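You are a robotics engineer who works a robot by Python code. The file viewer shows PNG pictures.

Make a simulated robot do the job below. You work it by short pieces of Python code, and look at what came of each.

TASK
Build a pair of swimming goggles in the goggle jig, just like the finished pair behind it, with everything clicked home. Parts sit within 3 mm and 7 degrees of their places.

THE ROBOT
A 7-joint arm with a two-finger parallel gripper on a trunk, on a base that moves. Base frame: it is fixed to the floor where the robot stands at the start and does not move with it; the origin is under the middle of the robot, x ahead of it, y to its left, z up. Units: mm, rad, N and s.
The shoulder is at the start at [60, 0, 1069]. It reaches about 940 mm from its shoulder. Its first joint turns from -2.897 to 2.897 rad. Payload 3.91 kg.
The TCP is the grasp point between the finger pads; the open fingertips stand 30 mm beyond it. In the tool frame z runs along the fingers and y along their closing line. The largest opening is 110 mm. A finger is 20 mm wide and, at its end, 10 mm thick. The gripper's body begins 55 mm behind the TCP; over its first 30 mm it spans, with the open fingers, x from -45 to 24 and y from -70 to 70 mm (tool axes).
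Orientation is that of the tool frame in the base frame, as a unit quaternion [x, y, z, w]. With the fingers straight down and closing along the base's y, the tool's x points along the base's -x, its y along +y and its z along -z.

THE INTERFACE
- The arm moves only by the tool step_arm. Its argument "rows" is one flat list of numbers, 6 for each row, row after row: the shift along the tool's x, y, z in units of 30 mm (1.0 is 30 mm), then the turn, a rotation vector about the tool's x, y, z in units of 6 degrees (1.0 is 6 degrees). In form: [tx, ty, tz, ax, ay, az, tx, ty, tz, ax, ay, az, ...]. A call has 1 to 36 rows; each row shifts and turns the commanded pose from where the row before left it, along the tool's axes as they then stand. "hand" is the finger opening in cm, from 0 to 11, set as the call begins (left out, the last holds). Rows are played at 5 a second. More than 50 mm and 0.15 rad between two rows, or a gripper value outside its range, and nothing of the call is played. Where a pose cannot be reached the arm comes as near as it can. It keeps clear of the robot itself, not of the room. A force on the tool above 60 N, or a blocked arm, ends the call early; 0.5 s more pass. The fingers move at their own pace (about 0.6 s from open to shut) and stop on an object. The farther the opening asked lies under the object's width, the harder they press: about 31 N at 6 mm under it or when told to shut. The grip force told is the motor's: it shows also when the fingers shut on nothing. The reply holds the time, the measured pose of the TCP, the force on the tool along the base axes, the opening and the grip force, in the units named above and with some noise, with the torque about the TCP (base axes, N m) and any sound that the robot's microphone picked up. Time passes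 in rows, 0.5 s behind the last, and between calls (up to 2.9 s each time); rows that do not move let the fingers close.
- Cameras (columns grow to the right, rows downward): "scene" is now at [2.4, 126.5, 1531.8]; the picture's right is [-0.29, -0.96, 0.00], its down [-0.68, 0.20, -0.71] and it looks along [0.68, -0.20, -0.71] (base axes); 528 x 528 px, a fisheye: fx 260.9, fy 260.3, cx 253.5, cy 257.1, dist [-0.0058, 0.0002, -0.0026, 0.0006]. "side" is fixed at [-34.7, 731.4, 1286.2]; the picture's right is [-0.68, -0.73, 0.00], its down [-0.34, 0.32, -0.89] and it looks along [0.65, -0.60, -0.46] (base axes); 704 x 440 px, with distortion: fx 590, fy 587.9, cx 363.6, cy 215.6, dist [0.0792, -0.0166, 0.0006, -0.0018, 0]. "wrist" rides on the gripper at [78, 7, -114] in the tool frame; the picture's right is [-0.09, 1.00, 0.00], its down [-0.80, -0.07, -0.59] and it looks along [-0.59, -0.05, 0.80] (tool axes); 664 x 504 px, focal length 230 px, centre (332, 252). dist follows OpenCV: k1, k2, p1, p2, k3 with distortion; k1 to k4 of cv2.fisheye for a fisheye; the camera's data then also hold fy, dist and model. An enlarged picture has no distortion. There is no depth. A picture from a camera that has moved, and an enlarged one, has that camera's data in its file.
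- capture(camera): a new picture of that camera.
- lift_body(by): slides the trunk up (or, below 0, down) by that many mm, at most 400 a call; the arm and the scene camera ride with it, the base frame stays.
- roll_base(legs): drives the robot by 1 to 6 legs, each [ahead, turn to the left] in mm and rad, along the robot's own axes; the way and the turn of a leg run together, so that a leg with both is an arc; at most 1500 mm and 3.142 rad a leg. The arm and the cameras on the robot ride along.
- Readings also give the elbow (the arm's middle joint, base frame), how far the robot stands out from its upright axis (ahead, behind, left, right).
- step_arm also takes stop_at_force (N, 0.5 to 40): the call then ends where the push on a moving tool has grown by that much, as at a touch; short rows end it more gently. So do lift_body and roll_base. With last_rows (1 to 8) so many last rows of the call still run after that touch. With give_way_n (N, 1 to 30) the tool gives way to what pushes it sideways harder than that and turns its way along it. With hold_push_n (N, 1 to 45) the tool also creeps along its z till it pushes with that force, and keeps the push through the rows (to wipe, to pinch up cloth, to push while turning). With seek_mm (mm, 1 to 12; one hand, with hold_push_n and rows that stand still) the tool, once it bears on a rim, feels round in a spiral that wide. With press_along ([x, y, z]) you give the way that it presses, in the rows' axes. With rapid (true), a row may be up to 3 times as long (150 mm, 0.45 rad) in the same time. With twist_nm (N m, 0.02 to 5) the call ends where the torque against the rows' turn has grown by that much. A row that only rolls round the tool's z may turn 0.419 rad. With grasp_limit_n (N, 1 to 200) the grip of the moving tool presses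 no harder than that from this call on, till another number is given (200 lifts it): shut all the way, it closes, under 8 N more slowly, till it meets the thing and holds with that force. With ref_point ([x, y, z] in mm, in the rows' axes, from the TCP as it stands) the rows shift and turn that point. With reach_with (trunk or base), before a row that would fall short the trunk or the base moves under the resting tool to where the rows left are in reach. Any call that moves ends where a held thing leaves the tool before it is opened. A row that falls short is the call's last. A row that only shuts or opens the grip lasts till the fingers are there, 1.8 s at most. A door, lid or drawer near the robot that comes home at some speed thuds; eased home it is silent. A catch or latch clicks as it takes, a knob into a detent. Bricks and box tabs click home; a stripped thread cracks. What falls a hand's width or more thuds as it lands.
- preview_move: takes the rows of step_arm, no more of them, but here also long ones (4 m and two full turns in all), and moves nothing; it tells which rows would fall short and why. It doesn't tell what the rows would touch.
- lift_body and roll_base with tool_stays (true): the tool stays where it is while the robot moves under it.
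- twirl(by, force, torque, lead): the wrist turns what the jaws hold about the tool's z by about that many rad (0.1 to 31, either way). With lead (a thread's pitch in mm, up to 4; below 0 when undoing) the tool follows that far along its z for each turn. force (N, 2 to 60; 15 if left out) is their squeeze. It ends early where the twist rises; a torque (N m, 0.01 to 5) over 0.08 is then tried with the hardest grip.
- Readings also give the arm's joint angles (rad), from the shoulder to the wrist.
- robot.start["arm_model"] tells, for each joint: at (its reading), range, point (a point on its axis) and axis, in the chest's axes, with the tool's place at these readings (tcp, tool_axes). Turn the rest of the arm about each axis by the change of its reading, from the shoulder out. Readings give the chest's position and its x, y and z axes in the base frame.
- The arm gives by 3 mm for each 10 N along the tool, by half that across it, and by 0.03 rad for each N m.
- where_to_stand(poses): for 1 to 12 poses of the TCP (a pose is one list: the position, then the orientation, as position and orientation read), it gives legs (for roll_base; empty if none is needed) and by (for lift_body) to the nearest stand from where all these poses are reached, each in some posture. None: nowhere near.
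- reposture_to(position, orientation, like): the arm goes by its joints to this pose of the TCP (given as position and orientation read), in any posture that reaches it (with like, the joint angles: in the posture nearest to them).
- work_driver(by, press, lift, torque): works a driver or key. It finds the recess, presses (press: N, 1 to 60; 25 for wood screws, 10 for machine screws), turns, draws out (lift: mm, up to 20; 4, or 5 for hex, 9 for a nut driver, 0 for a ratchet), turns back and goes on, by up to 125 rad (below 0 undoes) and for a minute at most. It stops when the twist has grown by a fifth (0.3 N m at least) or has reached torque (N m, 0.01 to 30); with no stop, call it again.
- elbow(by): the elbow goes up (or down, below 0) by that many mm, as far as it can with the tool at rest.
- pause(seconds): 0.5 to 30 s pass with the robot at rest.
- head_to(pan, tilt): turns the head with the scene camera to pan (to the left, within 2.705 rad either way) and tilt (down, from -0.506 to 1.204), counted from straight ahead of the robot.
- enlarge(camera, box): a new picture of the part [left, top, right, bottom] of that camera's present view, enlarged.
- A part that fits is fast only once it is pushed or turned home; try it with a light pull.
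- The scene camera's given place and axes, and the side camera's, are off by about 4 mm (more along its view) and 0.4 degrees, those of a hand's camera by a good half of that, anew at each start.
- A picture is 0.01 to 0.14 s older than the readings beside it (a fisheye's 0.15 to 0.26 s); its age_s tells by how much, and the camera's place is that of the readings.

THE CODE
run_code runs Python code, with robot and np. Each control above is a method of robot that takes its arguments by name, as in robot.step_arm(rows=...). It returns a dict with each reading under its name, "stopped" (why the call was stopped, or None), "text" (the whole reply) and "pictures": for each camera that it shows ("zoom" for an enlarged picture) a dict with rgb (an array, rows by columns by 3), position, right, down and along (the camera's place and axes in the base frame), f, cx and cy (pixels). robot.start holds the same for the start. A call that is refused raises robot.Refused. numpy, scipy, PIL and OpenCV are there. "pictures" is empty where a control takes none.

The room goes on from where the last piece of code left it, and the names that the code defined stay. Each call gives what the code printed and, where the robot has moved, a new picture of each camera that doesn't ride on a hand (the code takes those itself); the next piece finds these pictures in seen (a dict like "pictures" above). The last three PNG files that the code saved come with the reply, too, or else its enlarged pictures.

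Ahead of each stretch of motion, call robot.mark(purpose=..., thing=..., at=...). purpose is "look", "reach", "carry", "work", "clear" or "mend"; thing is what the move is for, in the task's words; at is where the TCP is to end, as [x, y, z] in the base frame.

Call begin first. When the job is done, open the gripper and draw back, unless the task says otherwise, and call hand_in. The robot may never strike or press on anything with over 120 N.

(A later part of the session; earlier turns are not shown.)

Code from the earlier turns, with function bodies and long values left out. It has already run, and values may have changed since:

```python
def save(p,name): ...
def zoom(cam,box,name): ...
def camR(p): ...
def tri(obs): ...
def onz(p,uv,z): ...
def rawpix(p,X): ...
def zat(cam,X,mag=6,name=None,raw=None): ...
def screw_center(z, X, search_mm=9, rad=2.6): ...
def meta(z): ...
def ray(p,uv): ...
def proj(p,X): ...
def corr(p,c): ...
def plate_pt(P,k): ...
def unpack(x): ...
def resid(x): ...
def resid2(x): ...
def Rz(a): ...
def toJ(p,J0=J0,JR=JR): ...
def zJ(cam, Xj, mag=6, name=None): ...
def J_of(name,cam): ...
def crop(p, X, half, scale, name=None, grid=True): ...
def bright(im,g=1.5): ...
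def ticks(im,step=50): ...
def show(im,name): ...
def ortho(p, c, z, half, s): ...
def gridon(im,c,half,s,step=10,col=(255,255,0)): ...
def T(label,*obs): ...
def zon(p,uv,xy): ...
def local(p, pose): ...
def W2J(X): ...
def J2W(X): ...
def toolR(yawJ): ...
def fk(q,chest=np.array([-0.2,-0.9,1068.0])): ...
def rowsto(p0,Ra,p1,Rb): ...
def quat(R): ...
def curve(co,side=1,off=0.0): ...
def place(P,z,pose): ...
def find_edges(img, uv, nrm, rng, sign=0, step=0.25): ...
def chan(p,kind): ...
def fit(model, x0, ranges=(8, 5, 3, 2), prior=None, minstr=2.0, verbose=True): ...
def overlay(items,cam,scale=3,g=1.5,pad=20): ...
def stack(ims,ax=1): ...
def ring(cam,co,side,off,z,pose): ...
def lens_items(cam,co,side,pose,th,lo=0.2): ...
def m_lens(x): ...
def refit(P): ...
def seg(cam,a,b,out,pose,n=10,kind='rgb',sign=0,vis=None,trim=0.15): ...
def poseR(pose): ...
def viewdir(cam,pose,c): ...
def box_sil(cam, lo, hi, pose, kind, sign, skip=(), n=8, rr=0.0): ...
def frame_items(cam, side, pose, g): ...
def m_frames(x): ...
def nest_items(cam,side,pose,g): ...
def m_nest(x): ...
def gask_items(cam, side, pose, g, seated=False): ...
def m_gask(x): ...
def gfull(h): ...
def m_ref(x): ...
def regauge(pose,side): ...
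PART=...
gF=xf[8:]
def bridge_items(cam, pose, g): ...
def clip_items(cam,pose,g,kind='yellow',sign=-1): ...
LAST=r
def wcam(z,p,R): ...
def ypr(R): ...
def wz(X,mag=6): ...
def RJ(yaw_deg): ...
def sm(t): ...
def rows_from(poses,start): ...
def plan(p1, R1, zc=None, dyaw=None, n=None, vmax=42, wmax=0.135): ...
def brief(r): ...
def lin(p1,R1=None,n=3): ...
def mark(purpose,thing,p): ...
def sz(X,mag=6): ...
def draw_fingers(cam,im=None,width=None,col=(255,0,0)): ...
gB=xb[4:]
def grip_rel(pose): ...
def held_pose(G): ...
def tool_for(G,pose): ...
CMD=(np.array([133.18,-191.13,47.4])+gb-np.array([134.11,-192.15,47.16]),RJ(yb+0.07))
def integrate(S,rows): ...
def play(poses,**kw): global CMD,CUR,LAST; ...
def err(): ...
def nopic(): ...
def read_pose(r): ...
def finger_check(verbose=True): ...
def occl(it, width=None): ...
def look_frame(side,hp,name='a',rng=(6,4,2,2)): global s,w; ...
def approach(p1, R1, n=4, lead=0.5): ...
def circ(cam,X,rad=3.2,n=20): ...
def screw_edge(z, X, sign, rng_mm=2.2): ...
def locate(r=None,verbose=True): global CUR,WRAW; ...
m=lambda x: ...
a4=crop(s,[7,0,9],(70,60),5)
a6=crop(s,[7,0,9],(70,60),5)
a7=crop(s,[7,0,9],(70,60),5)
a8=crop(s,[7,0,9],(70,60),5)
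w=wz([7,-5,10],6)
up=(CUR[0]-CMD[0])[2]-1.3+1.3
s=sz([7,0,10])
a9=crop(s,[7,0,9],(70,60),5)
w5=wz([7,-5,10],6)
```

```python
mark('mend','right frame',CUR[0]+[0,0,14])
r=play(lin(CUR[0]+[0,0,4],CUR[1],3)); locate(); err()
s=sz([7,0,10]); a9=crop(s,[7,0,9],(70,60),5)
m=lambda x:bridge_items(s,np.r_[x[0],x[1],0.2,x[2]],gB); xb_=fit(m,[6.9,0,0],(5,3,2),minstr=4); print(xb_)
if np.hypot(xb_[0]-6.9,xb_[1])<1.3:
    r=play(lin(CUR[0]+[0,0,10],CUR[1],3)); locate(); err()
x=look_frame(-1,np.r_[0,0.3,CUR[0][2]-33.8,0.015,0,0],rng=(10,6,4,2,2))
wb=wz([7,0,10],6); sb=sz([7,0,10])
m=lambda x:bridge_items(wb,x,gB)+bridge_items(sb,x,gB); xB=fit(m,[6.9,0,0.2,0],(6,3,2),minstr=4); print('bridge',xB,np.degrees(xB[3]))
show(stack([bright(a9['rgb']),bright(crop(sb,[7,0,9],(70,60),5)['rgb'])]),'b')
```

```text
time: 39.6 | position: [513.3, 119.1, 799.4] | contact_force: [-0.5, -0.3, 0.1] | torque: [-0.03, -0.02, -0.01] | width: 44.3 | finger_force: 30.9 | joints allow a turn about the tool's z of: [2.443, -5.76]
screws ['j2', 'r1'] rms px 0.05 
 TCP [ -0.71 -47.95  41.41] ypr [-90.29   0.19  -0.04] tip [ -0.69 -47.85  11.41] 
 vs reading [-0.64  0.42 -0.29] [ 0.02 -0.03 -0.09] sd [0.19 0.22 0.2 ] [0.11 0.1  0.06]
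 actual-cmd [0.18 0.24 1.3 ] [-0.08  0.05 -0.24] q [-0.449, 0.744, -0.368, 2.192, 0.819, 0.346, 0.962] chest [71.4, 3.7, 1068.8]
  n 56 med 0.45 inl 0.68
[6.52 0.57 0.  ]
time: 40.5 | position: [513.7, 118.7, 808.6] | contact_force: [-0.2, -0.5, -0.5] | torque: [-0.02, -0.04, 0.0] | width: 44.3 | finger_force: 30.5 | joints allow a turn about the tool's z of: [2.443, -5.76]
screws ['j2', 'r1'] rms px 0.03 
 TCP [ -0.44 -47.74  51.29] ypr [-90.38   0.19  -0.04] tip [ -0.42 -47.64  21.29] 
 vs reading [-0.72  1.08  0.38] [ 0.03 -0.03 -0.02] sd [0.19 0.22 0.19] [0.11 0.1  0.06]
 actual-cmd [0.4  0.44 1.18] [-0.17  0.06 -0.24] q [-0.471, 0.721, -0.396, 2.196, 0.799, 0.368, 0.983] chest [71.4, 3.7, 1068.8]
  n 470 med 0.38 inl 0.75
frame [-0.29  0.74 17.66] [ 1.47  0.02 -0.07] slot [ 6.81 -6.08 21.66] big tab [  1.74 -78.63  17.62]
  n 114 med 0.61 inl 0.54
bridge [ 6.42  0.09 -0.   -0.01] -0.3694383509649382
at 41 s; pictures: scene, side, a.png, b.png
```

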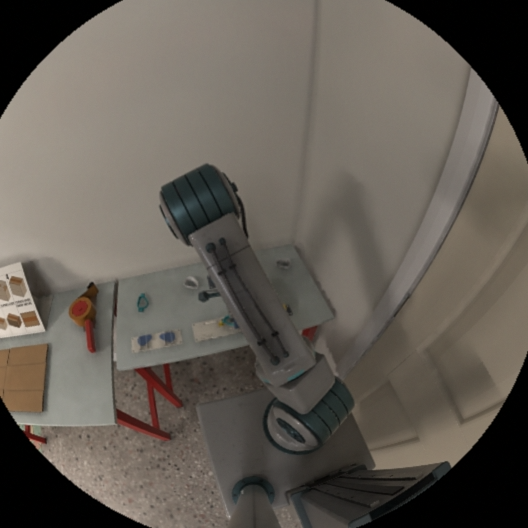

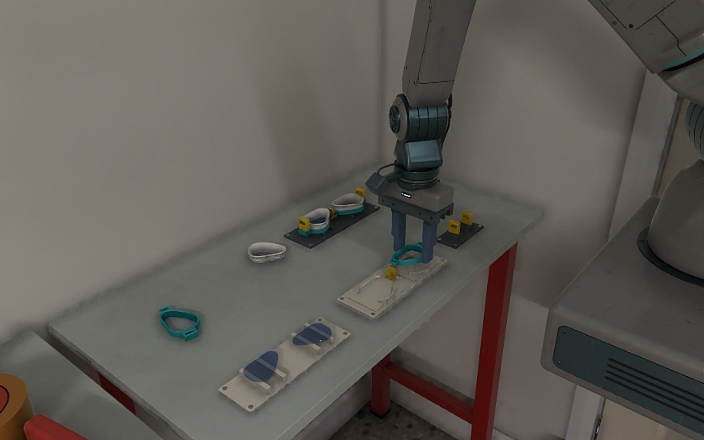

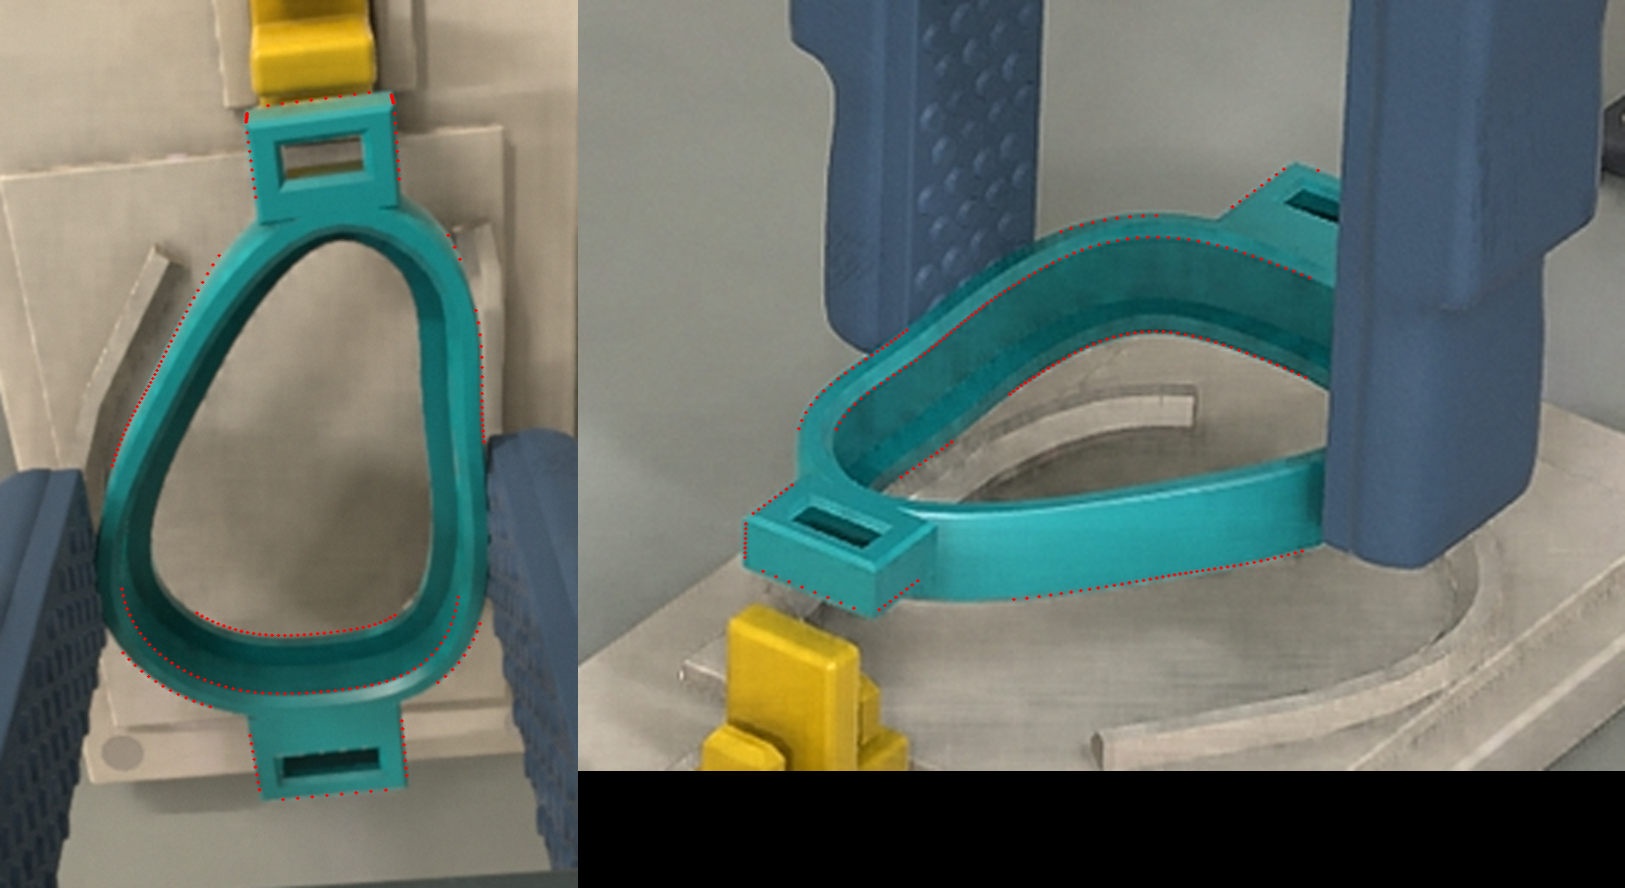

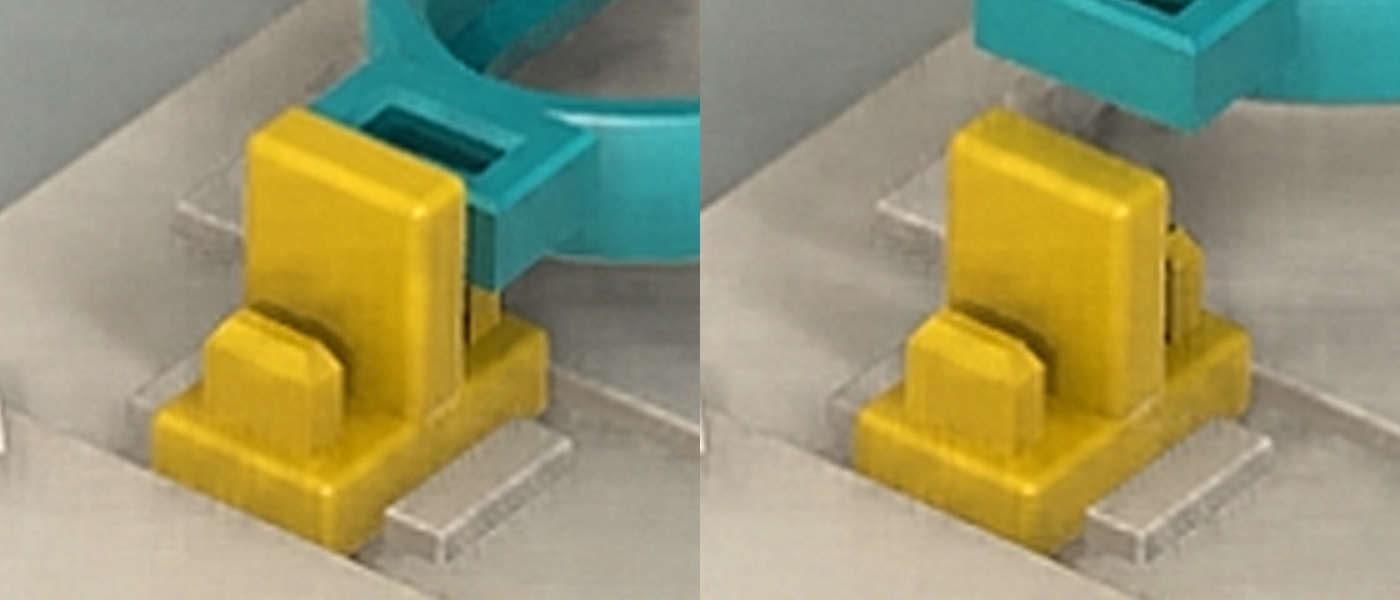

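```python
G=grip_rel(x)
def bias_to(tp,bias): return tp-np.array(bias)+(CUR[0]-CMD[0])
tp,tR=tool_for(G,np.r_[-0.35,-0.1,7.6,0.003,0,0]); print(tp,ypr(tR))
mark('mend','right frame',tp-[0,0,5.3])
play(approach(bias_to(tp,[0.35,1.1,1.4]),tR,5,0.4),stop_at_force=4); locate(); err(); hp=held_pose(G); print('frame by grip',hp[:3],np.degrees(hp[3:])); x=look_frame(-1,hp)
```

```text
[ -1.55 -48.56  41.25] [-91.68   0.17   0.02]
time: 41.9 | position: [511.3, 116.8, 798.8] | contact_force: [-0.1, -0.1, -0.3] | torque: [-0.05, -0.03, -0.01] | width: 44.3 | finger_force: 30.4 | joints allow a turn about the tool's z of: [2.443, -5.76]
screws ['j2', 'r1'] rms px 0.07 
 TCP [ -2.19 -49.14  40.69] ypr [-91.36   0.05  -0.08] tip [ -2.15 -49.11  10.69] 
 vs reading [ 0.18  1.23 -0.41] [ 0.05 -0.08 -0.1 ] sd [0.19 0.23 0.21] [0.12 0.1  0.06]
 actual-cmd [-0.25  0.53  0.83] [ 0.15 -0.06 -0.34] q [-0.447, 0.744, -0.368, 2.196, 0.826, 0.34, 0.97] chest [71.4, 3.8, 1068.8]
frame by grip [-1.2  -0.75  6.94] [ 0.49 -0.12 -0.1 ]
  n 460 med 0.33 inl 0.78
frame [-1.18 -0.65  7.48] [ 0.52  0.1  -0.31] slot [ 5.79 -7.59 11.51] big tab [ -0.45 -80.04   7.35]
at 42 s; pictures: scene, side, a.png
```

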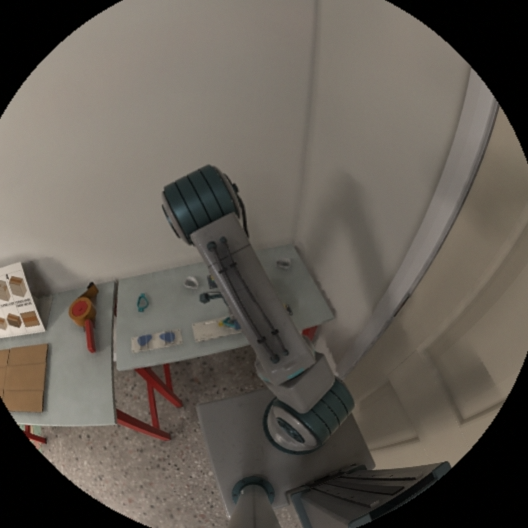

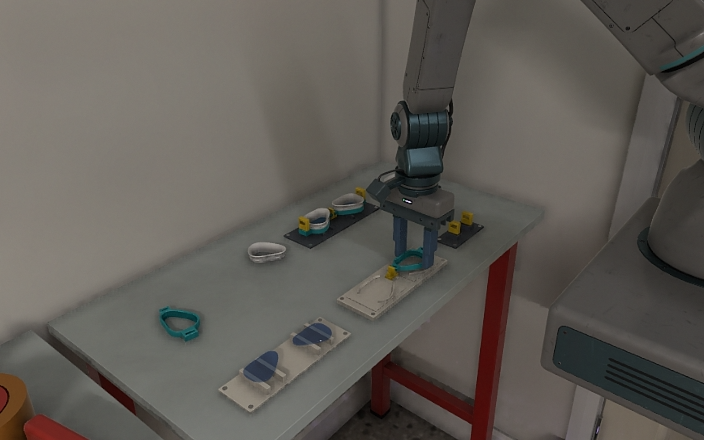

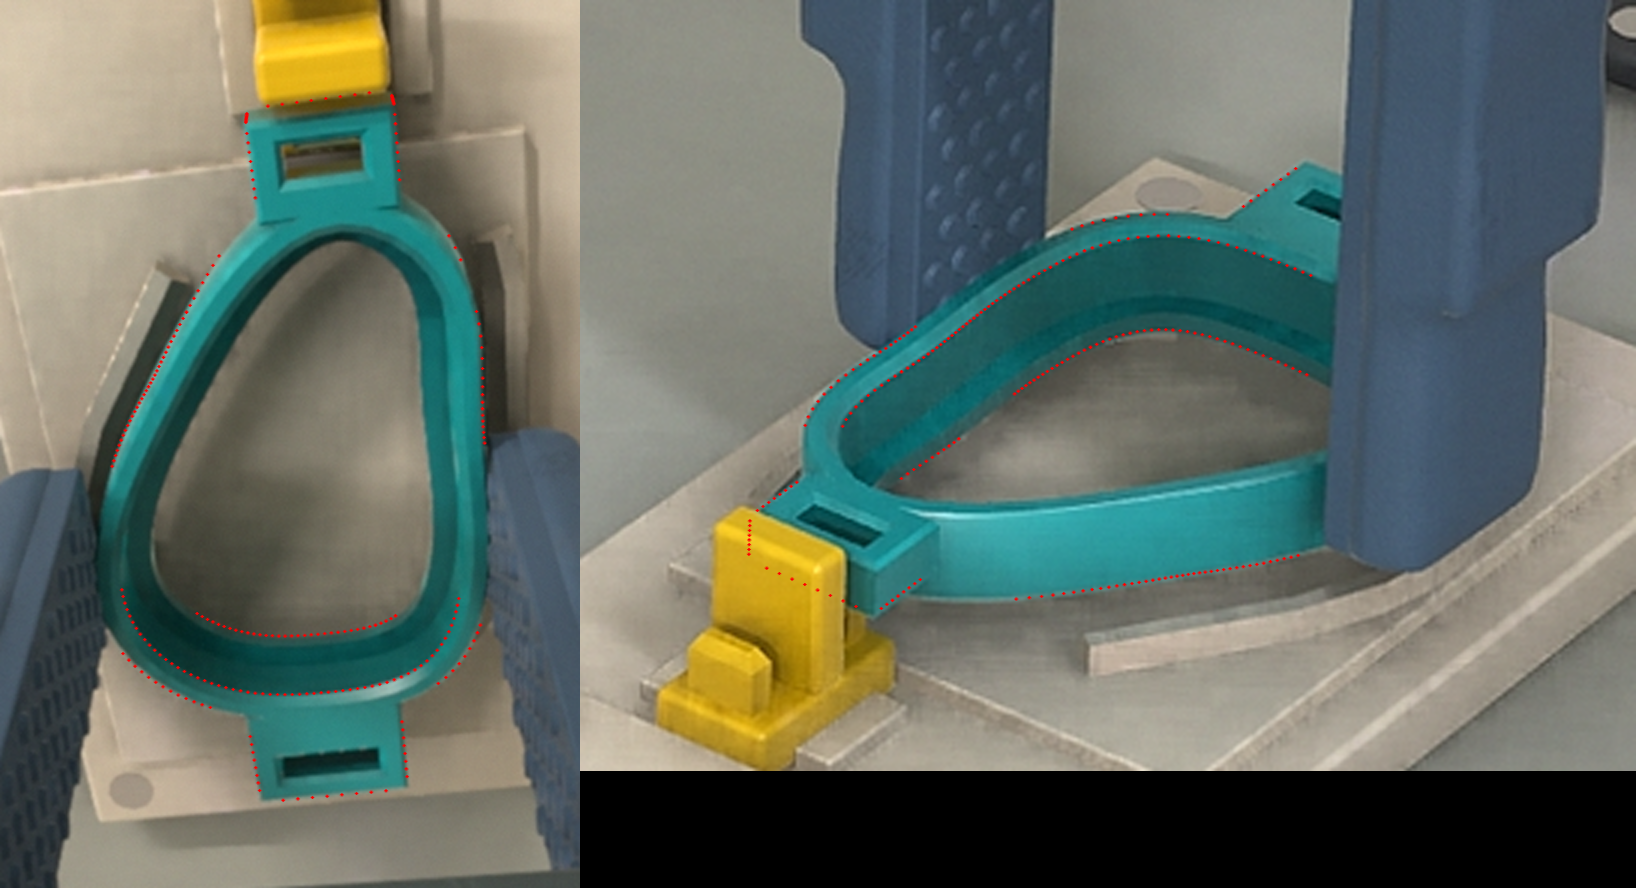

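```python
mark('work','right frame',CUR[0]+[0.9,0.7,-4.7])
play(approach(CUR[0]+[0.9,0.6,-4.6],CUR[1],8,0.3),stop_at_force=2.5); locate(); err(); hp=held_pose(G); print('frame by grip',hp[:3],np.degrees(hp[3:])); x=look_frame(-1,hp)
s=sz([7,0,10]); a10=crop(s,[7,0,9],(70,60),5); w=wz([7,-5,10],6)
show(stack([bright(a10['rgb']),bright(crop(w,[7,-5,10],(150,150),2)['rgb'])]),'b')
```

```text
time: 43.7 | position: [513.5, 118.7, 794.1] | contact_force: [-1.0, -0.1, 0.4] | torque: [-0.06, -0.02, -0.03] | width: 44.3 | finger_force: 30.7 | joints allow a turn about the tool's z of: [2.443, -5.76]
screws ['j2', 'r1'] rms px 0.04 
 TCP [ -0.62 -48.66  36.35] ypr [-91.34   0.18  -0.04] tip [ -0.6  -48.57   6.35] 
 vs reading [-0.69  0.13 -0.05] [ 0.02 -0.02 -0.08] sd [0.18 0.21 0.19] [0.11 0.1  0.06]
 actual-cmd [0.45 0.41 1.1 ] [ 0.17  0.07 -0.3 ] q [-0.438, 0.756, -0.358, 2.189, 0.831, 0.335, 0.967] chest [71.3, 3.8, 1068.8]
frame by grip [ 0.33 -0.19  2.71] [ 0.51  0.01 -0.06]
  n 440 med 0.44 inl 0.67
frame [ 0.45 -0.22  2.73] [ 0.46 -0.11 -0.64] slot [ 7.39 -7.15  6.82] big tab [  1.09 -79.62   2.89]
at 44 s; pictures: scene, side, a.png, b.png
```

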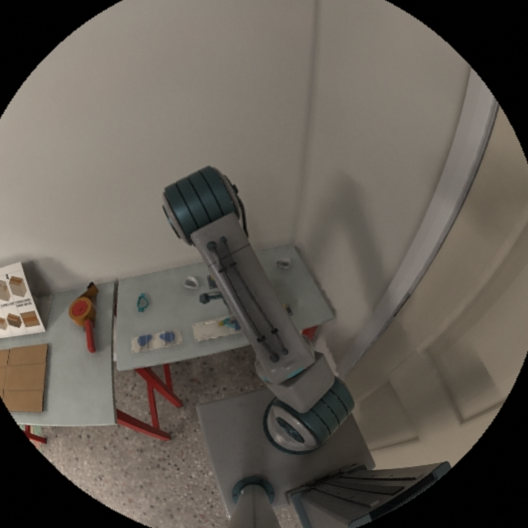

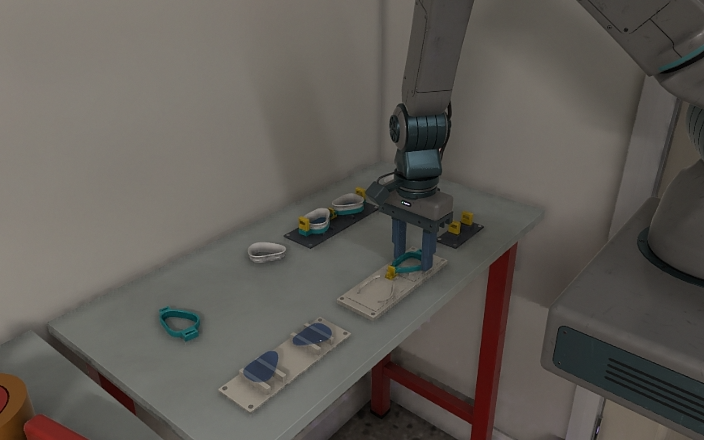

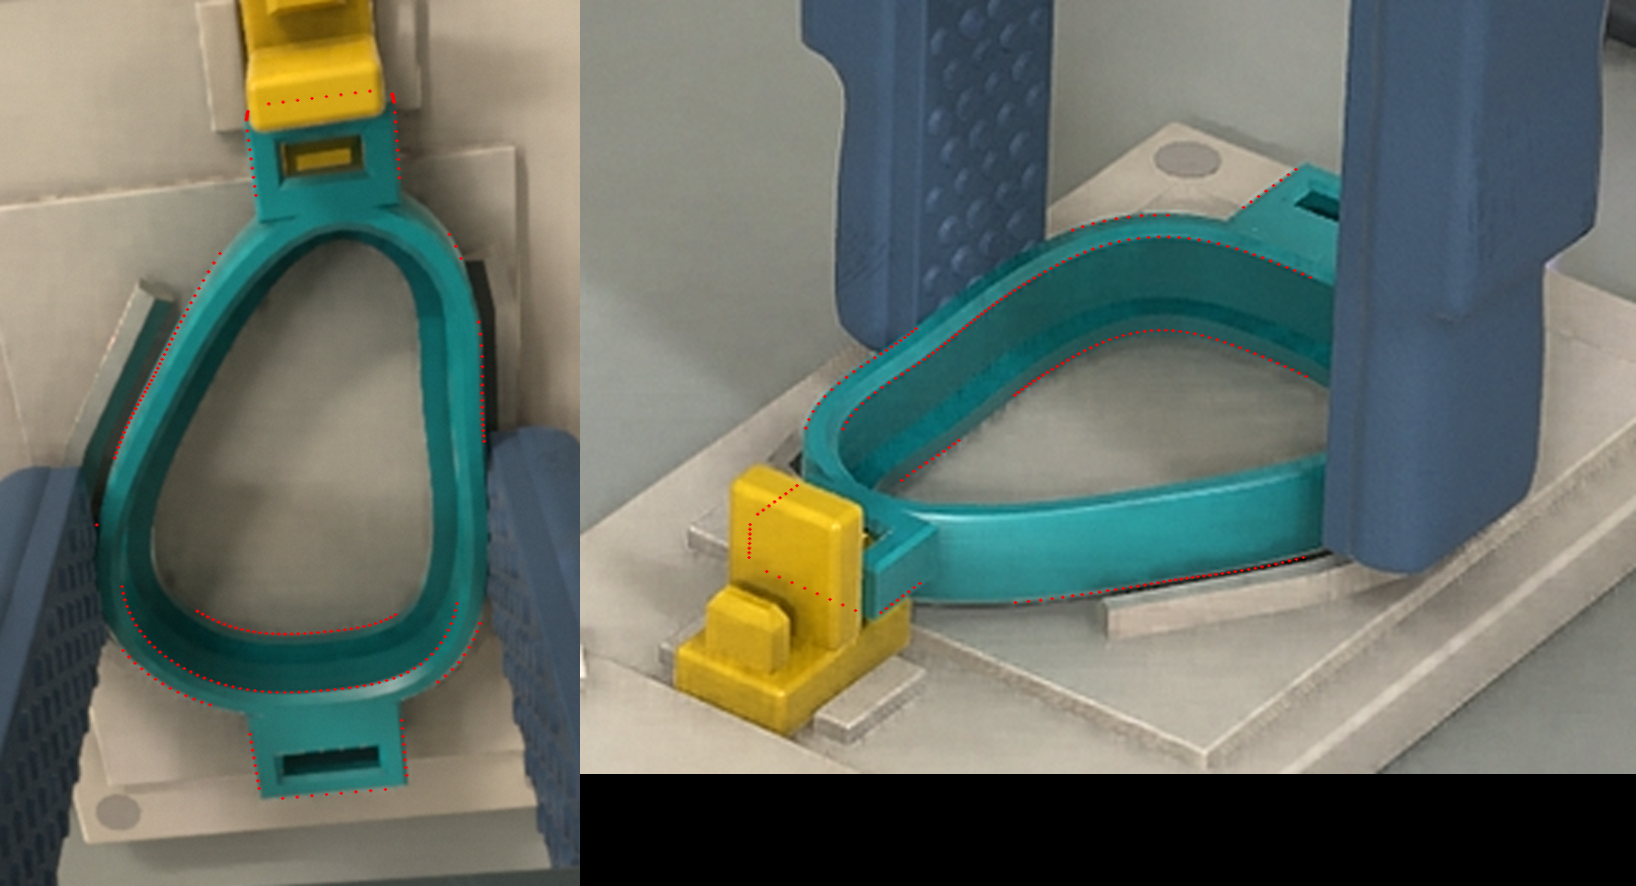

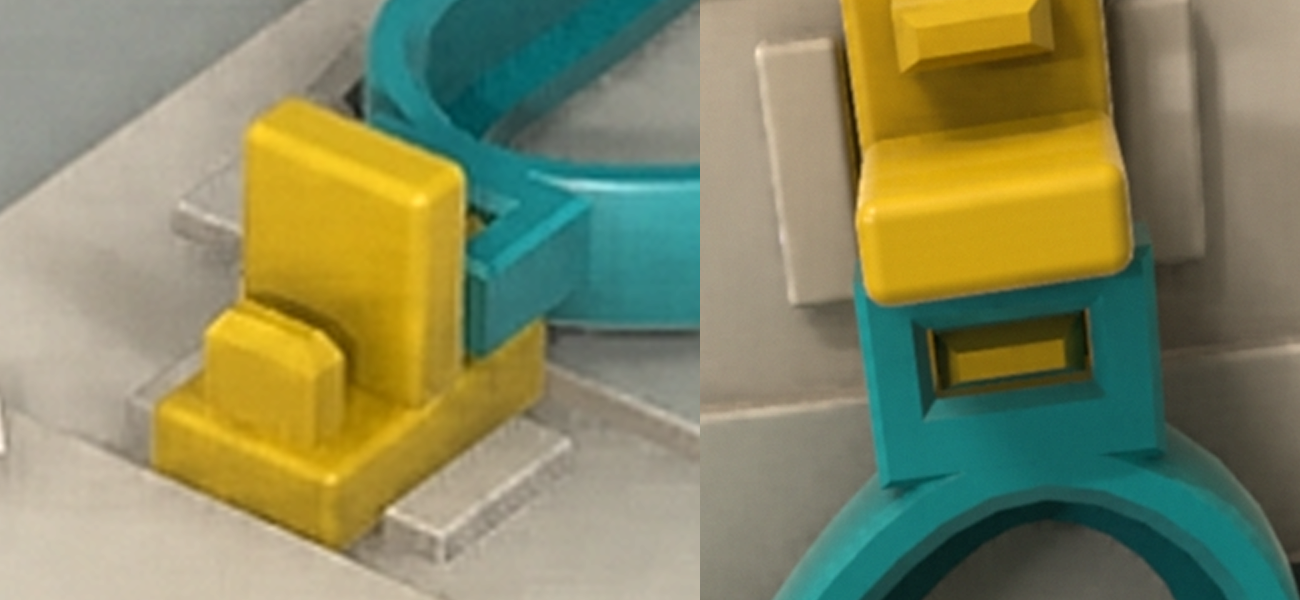

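```python
TIP=30.85   # true fingertip, from the touch on the nest walls
pp=np.array([7,-19.3,11+TIP])
mark('work','right frame',pp)
play([CUR],hand=5.2)
play(lin(CUR[0]+[0.5,1.5,10],RJ(-91),3))
play(lin(pp+[0,0,3.5],RJ(-90),4),hand=0); locate(); err()
s=sz([7,0,10]); a10=crop(s,[7,0,9],(70,60),5); w=wz([7,-5,10],6)
show(stack([stack([bright(a10['rgb']),bright(crop(w,[7,-5,10],(150,150),2)['rgb'])]),bright(s['rgb'])],0),'b')
```

```text
time: 44.4 | position: [511.2, 117.0, 792.3] | contact_force: [-2.6, 0.2, 0.1] | mean force: [-1.44, -0.23, 0.34] | torque: [-0.01, -0.07, -0.07] | width: 55.2 | finger_force: 15.7 | joints allow a turn about the tool's z of: [2.443, -5.76]
time: 45.5 | position: [514.0, 119.8, 803.6] | contact_force: [0.6, 0.6, -0.5] | torque: [0.01, -0.01, 0.0] | width: 50.2 | finger_force: 0.0 | joints allow a turn about the tool's z of: [2.443, -5.76] | stopped in row 3: the held thing left the tool; the commanded pose is now the measured one
time: 46.7 | position: [514.8, 149.5, 802.8] | contact_force: [-0.1, 0.0, 1.3] | torque: [-0.01, -0.02, 0.01] | width: 0.0 | finger_force: 24.0 | joints allow a turn about the tool's z of: [2.269, -5.934]
screws ['r1'] rms px 0.01 
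 TCP [  5.53 -18.93  45.17] ypr [-90.07   0.08   0.07] tip [  5.49 -18.89  15.17] 
 vs reading [-0.08 -0.46  0.07] [-0.01 -0.   -0.03] sd [0.6  0.37 0.59] [0.11 0.11 0.11]
 actual-cmd [-0.19  0.14  0.57] [-0.16  0.23 -0.16] q [-0.545, 0.749, -0.403, 2.161, 0.799, 0.386, 1.056] chest [70.6, 4.7, 1069.0]
at 47 s; pictures: scene, side, b.png
```

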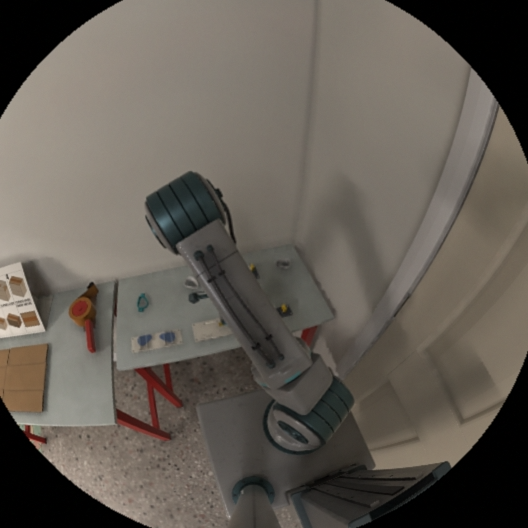

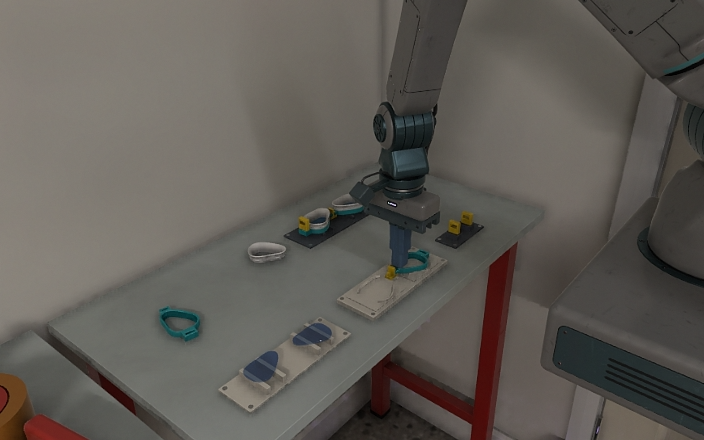

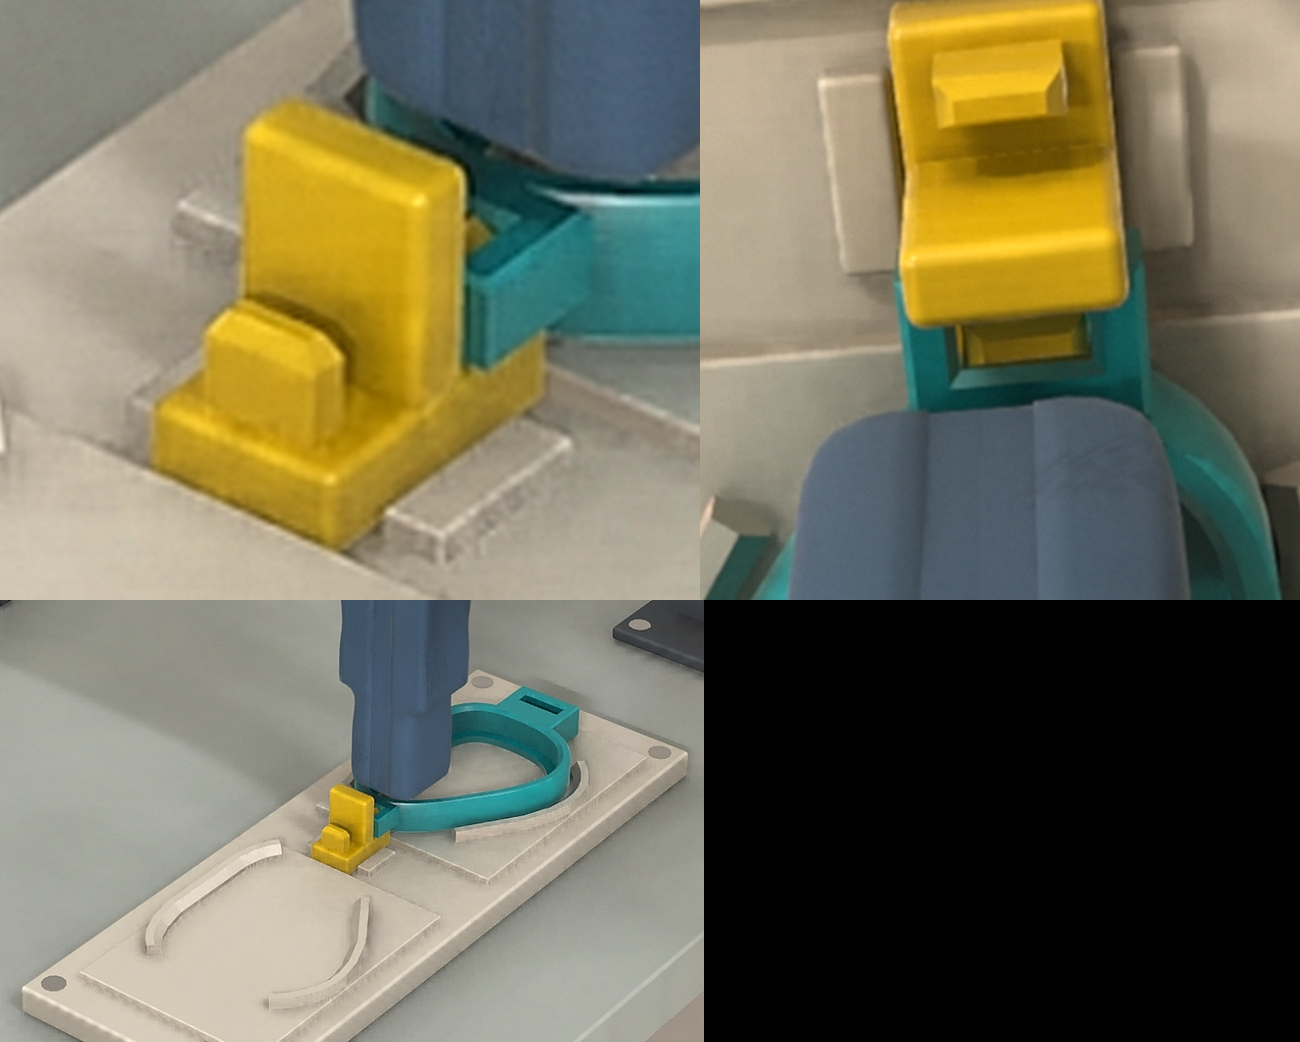

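```python
def joint_pic(side=-1):
    s=sz([7,0,10]); w=wz([7,5*side,10],6)
    return stack([bright(crop(s,[7,0,9],(60,60),4)['rgb']),bright(crop(w,[7,3*side,10],(120,150),2)['rgb'])],0)
i0=joint_pic()
mark('work','right frame',pp)
play(lin(CUR[0]+[0.8,0,-3.3-7],CUR[1],5)); locate(); err(); i1=joint_pic()
play(lin(CUR[0]+[0,0,-7.5],CUR[1],4)); locate(); err(); i2=joint_pic(); print(LAST['text'])
show(stack([i0,i1,i2]),'b')
```

```text
time: 47.9 | position: [515.7, 148.9, 800.0] | contact_force: [-0.7, 0.6, 16.9] | torque: [0.16, 0.07, 0.0] | width: 0.0 | finger_force: 24.5 | joints allow a turn about the tool's z of: [2.269, -5.934]
screws ['r1'] rms px 0.01 
 TCP [  6.41 -18.65  42.13] ypr [-90.17   0.42   0.06] tip [  6.38 -18.43  12.13] 
 vs reading [-0.    0.53 -0.17] [0.01 0.01 0.03] sd [0.61 0.37 0.59] [0.11 0.11 0.11]
 actual-cmd [-0.08  0.46  7.84] [-0.26  0.57 -0.16] q [-0.527, 0.761, -0.386, 2.152, 0.808, 0.375, 1.045] chest [70.1, 5.4, 1068.0]
time: 48.8 | position: [515.7, 149.0, 799.8] | contact_force: [-3.4, -1.4, 36.7] | torque: [0.18, 0.15, 0.01] | width: 0.0 | finger_force: 24.0 | joints allow a turn about the tool's z of: [2.269, -5.934]
screws ['r1'] rms px 0.02 
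 TCP [  6.12 -18.45  41.55] ypr [-90.16   0.55  -0.24] tip [  6.24 -18.16  11.56] 
 vs reading [-0.31  0.64 -0.55] [0.01 0.04 0.04] sd [0.63 0.38 0.62] [0.11 0.11 0.11]
 actual-cmd [-0.35  0.74 14.76] [-0.25  0.71 -0.47] q [-0.522, 0.763, -0.379, 2.15, 0.812, 0.374, 1.04] chest [69.0, 4.9, 1068.3]
time: 48.8
position: [515.7, 149.0, 799.8]
orientation: [0.659, 0.752, 0.005, -0.002]
contact_force: [-3.4, -1.4, 36.7]
torque: [0.18, 0.15, 0.01]
width: 0.0
finger_force: 24.0
joint angles: [-0.522, 0.763, -0.379, 2.15, 0.812, 0.374, 1.04]
elbow: [365.6, 180.7, 1317.3]
joints allow a turn about the tool's z of: [2.269, -5.934]
trunk travel left (down, up): [-514.0, 96.0]
robot x, y, heading: [68.8, 5.0, 0.137]
stands out: [518.0, 259.0, 258.0, 258.0]
chest position: [69.0, 4.9, 1068.3]
chest axes: [[0.9905, 0.1371, 0.0022], [-0.1371, 0.9906, 0.0003], [-0.0021, -0.0006, 1.0]]
head pan, tilt: [-0.29, 0.782]
at 49 s; pictures: scene, side, b.png
```

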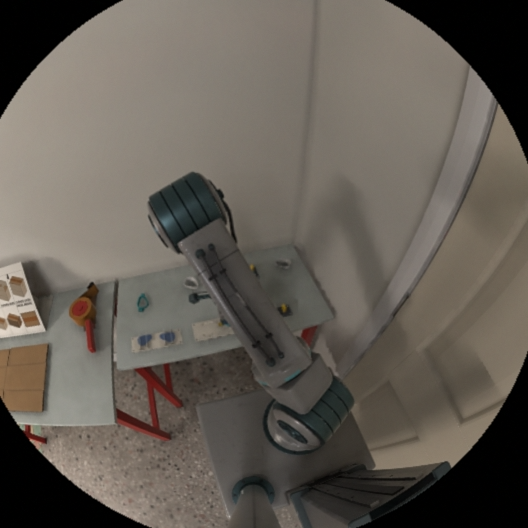

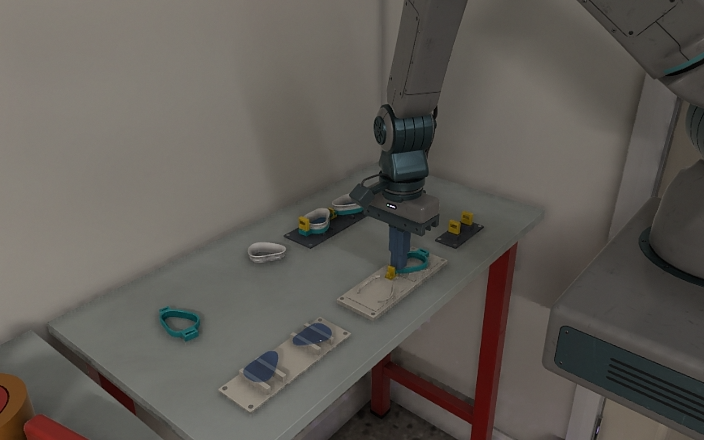

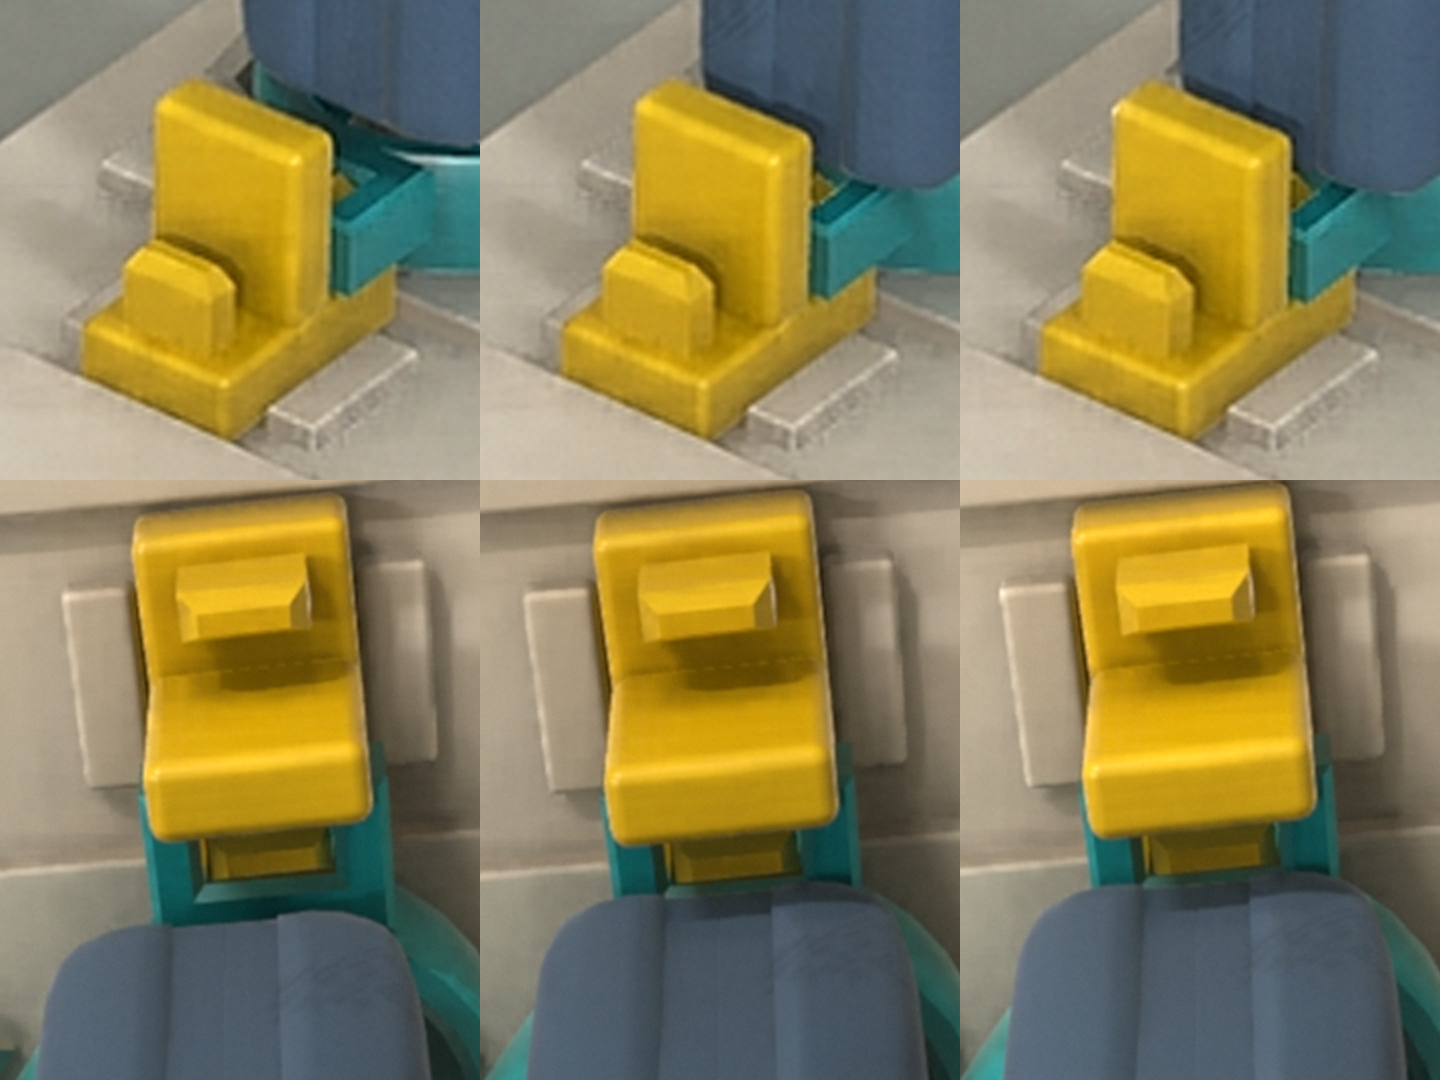

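```python
def unload():
    # treat the commanded pose (plus the usual free-air offset) as the start of the next move
    global CUR
    CUR=(CMD[0]+[0,0,0.8],CMD[1])
pf=PART['frameL']; gp=np.r_[(pf[:3]+Rz(pf[3])@[-1.6,47,0])[:2],27.3]; yf=np.degrees(pf[3])-90
mark('reach','left frame',gp)
unload(); p0=CUR; first=[(p0[0]+[0,0,6],p0[1]),(p0[0]+[0,0,16],p0[1])]; CUR=first[-1]
path=first+plan(gp+[0,0,12],RJ(yf),zc=90,n=13); CUR=p0
play(path,hand=0.0) if False else None
# rise first with shut fingers, then open on the way
play(path[:4]); play(path[4:],hand=6.2); locate(); err(); print('aim',gp+[0,0,12],yf)
c=pf[:3]+Rz(pf[3])@[0,43,5]; w=wz(c,3.2)
m=lambda x:occl(frame_items(w,1,np.r_[x[0],x[1],-7.85,x[2]],gF)); x=fit(m,pf[[0,1,3]],(5,3,2)); print('frame',pf,x,np.degrees(x[2]))
s=sz([7,-20,10])
show(stack([overlay(m(x),w,2),stack([bright(s['rgb']),bright(crop(s,[7,0,9],(70,60),5)['rgb'])],0)]),'a')
```

```text
time: 50.0 | position: [516.1, 149.7, 812.4] | contact_force: [0.8, 0.5, 0.6] | torque: [-0.02, -0.01, 0.0] | width: 0.0 | finger_force: 24.7 | joints allow a turn about the tool's z of: [2.269, -5.76]
time: 53.9 | position: [642.3, 463.5, 798.9] | contact_force: [-0.3, -0.2, 0.2] | torque: [-0.03, -0.01, 0.0] | width: 61.8 | finger_force: 0.1 | joints allow a turn about the tool's z of: [2.618, -4.189]
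screws ['r0', 'r1'] rms px 0.16 
 TCP [174.37 275.65  41.5 ] ypr [-13.13   0.5   -0.29] tip [174.52 275.91  11.5 ] 
 vs reading [-0.75  0.66  0.3 ] [-0.02  0.04 -0.  ] sd [0.44 0.49 0.49] [0.1  0.08 0.09]
 actual-cmd [ 1.72 -0.95  3.  ] [-0.35  0.5  -0.29] q [-0.696, 1.22, -0.257, 0.962, 0.293, 0.983, 0.674] chest [72.4, 4.3, 1069.2]
aim [172.65 276.6   39.3 ] -12.77793495375164
  n 278 med 0.43 inl 0.64
frame [218.84 267.77  -7.83   1.35] [219.32 267.29   1.34] 76.98786933192875
at 54 s; pictures: scene, side, a.png
```

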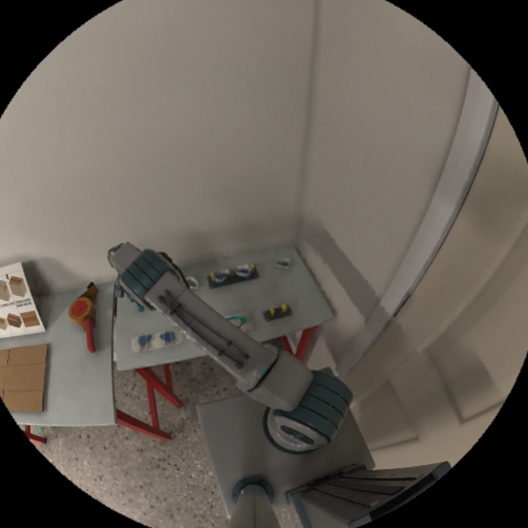

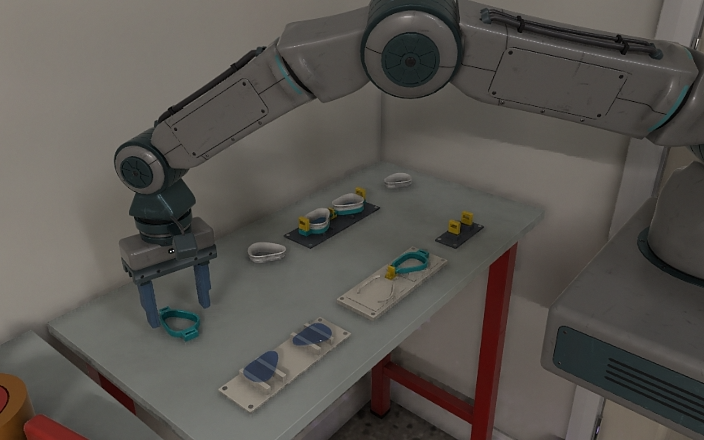

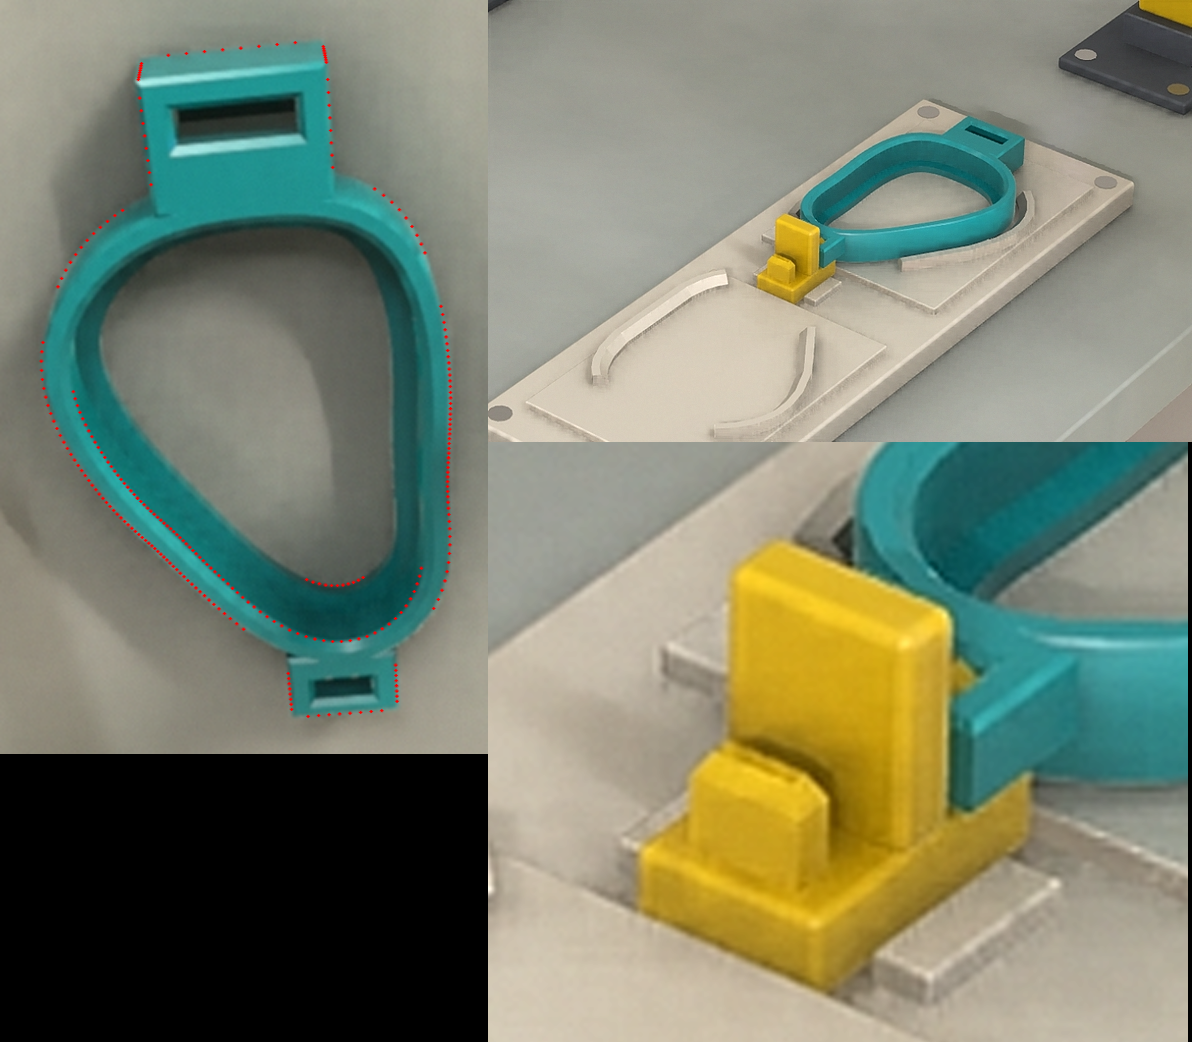

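```python
def resync():
    global CMD
    CMD=(CUR[0]-[0,0,0.8],CUR[1])
resync(); finger_check()
pf=np.r_[219.1,267.5,-7.85,np.radians(77.1)]; gp=np.r_[(pf[:3]+Rz(pf[3])@[-1.6,47,0])[:2],27.2]; yf=np.degrees(pf[3])-90
mark('reach','left frame',gp)
play(lin(gp,RJ(yf),3)); locate(); err(); finger_check(); print('aim',gp)
if abs(CUR[0][2]-gp[2])<0.7:
    play([CUR,CUR],hand=3.6); locate(verbose=False)
    x=look_frame(1,np.r_[pf,0,0],rng=(10,6,4,2,2)); G=grip_rel(x); print(G[0])
else: nopic()
```

```text
finger check (tip lower by, edge out by): [(0.6, 14), (-0.17, 14)]
time: 54.8 | position: [640.9, 465.1, 784.7] | contact_force: [0.2, -0.7, 0.0] | torque: [-0.03, 0.0, -0.03] | width: 61.8 | finger_force: 0.0 | joints allow a turn about the tool's z of: [2.618, -4.189]
screws ['r0', 'r1'] rms px 0.08 
 TCP [173.05 277.06  26.77] ypr [-13.05  -0.02  -0.17] tip [173.14 277.05  -3.23] 
 vs reading [-0.9   0.29 -0.23] [ 0.03  0.05 -0.04] sd [0.44 0.46 0.48] [0.1  0.07 0.09]
 actual-cmd [0.12 0.62 0.37] [-0.15 -0.02 -0.17] q [-0.7, 1.25, -0.257, 0.941, 0.291, 0.979, 0.681] chest [72.4, 4.3, 1069.2]
 finger check (tip lower by, edge out by): [(0.95, 14), (-0.06, 14)]
aim [172.93 276.43  27.2 ]
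time: 55.5 | position: [641.0, 464.3, 785.1] | contact_force: [0.7, -0.2, -0.3] | mean force: [-0.24, 0.12, -0.06] | torque: [0.0, -0.03, 0.01] | width: 44.8 | finger_force: 25.8 | joints allow a turn about the tool's z of: [2.618, -4.189]
  n 456 med 0.46 inl 0.66
frame [218.65 267.48  -8.12] [77.06 -0.06  0.04] slot [213.38 275.81  -4.13] big tab [141.27 285.27  -8.2 ]
[-46.7    1.32  35.39]
at 56 s; pictures: scene, side, a.png
```

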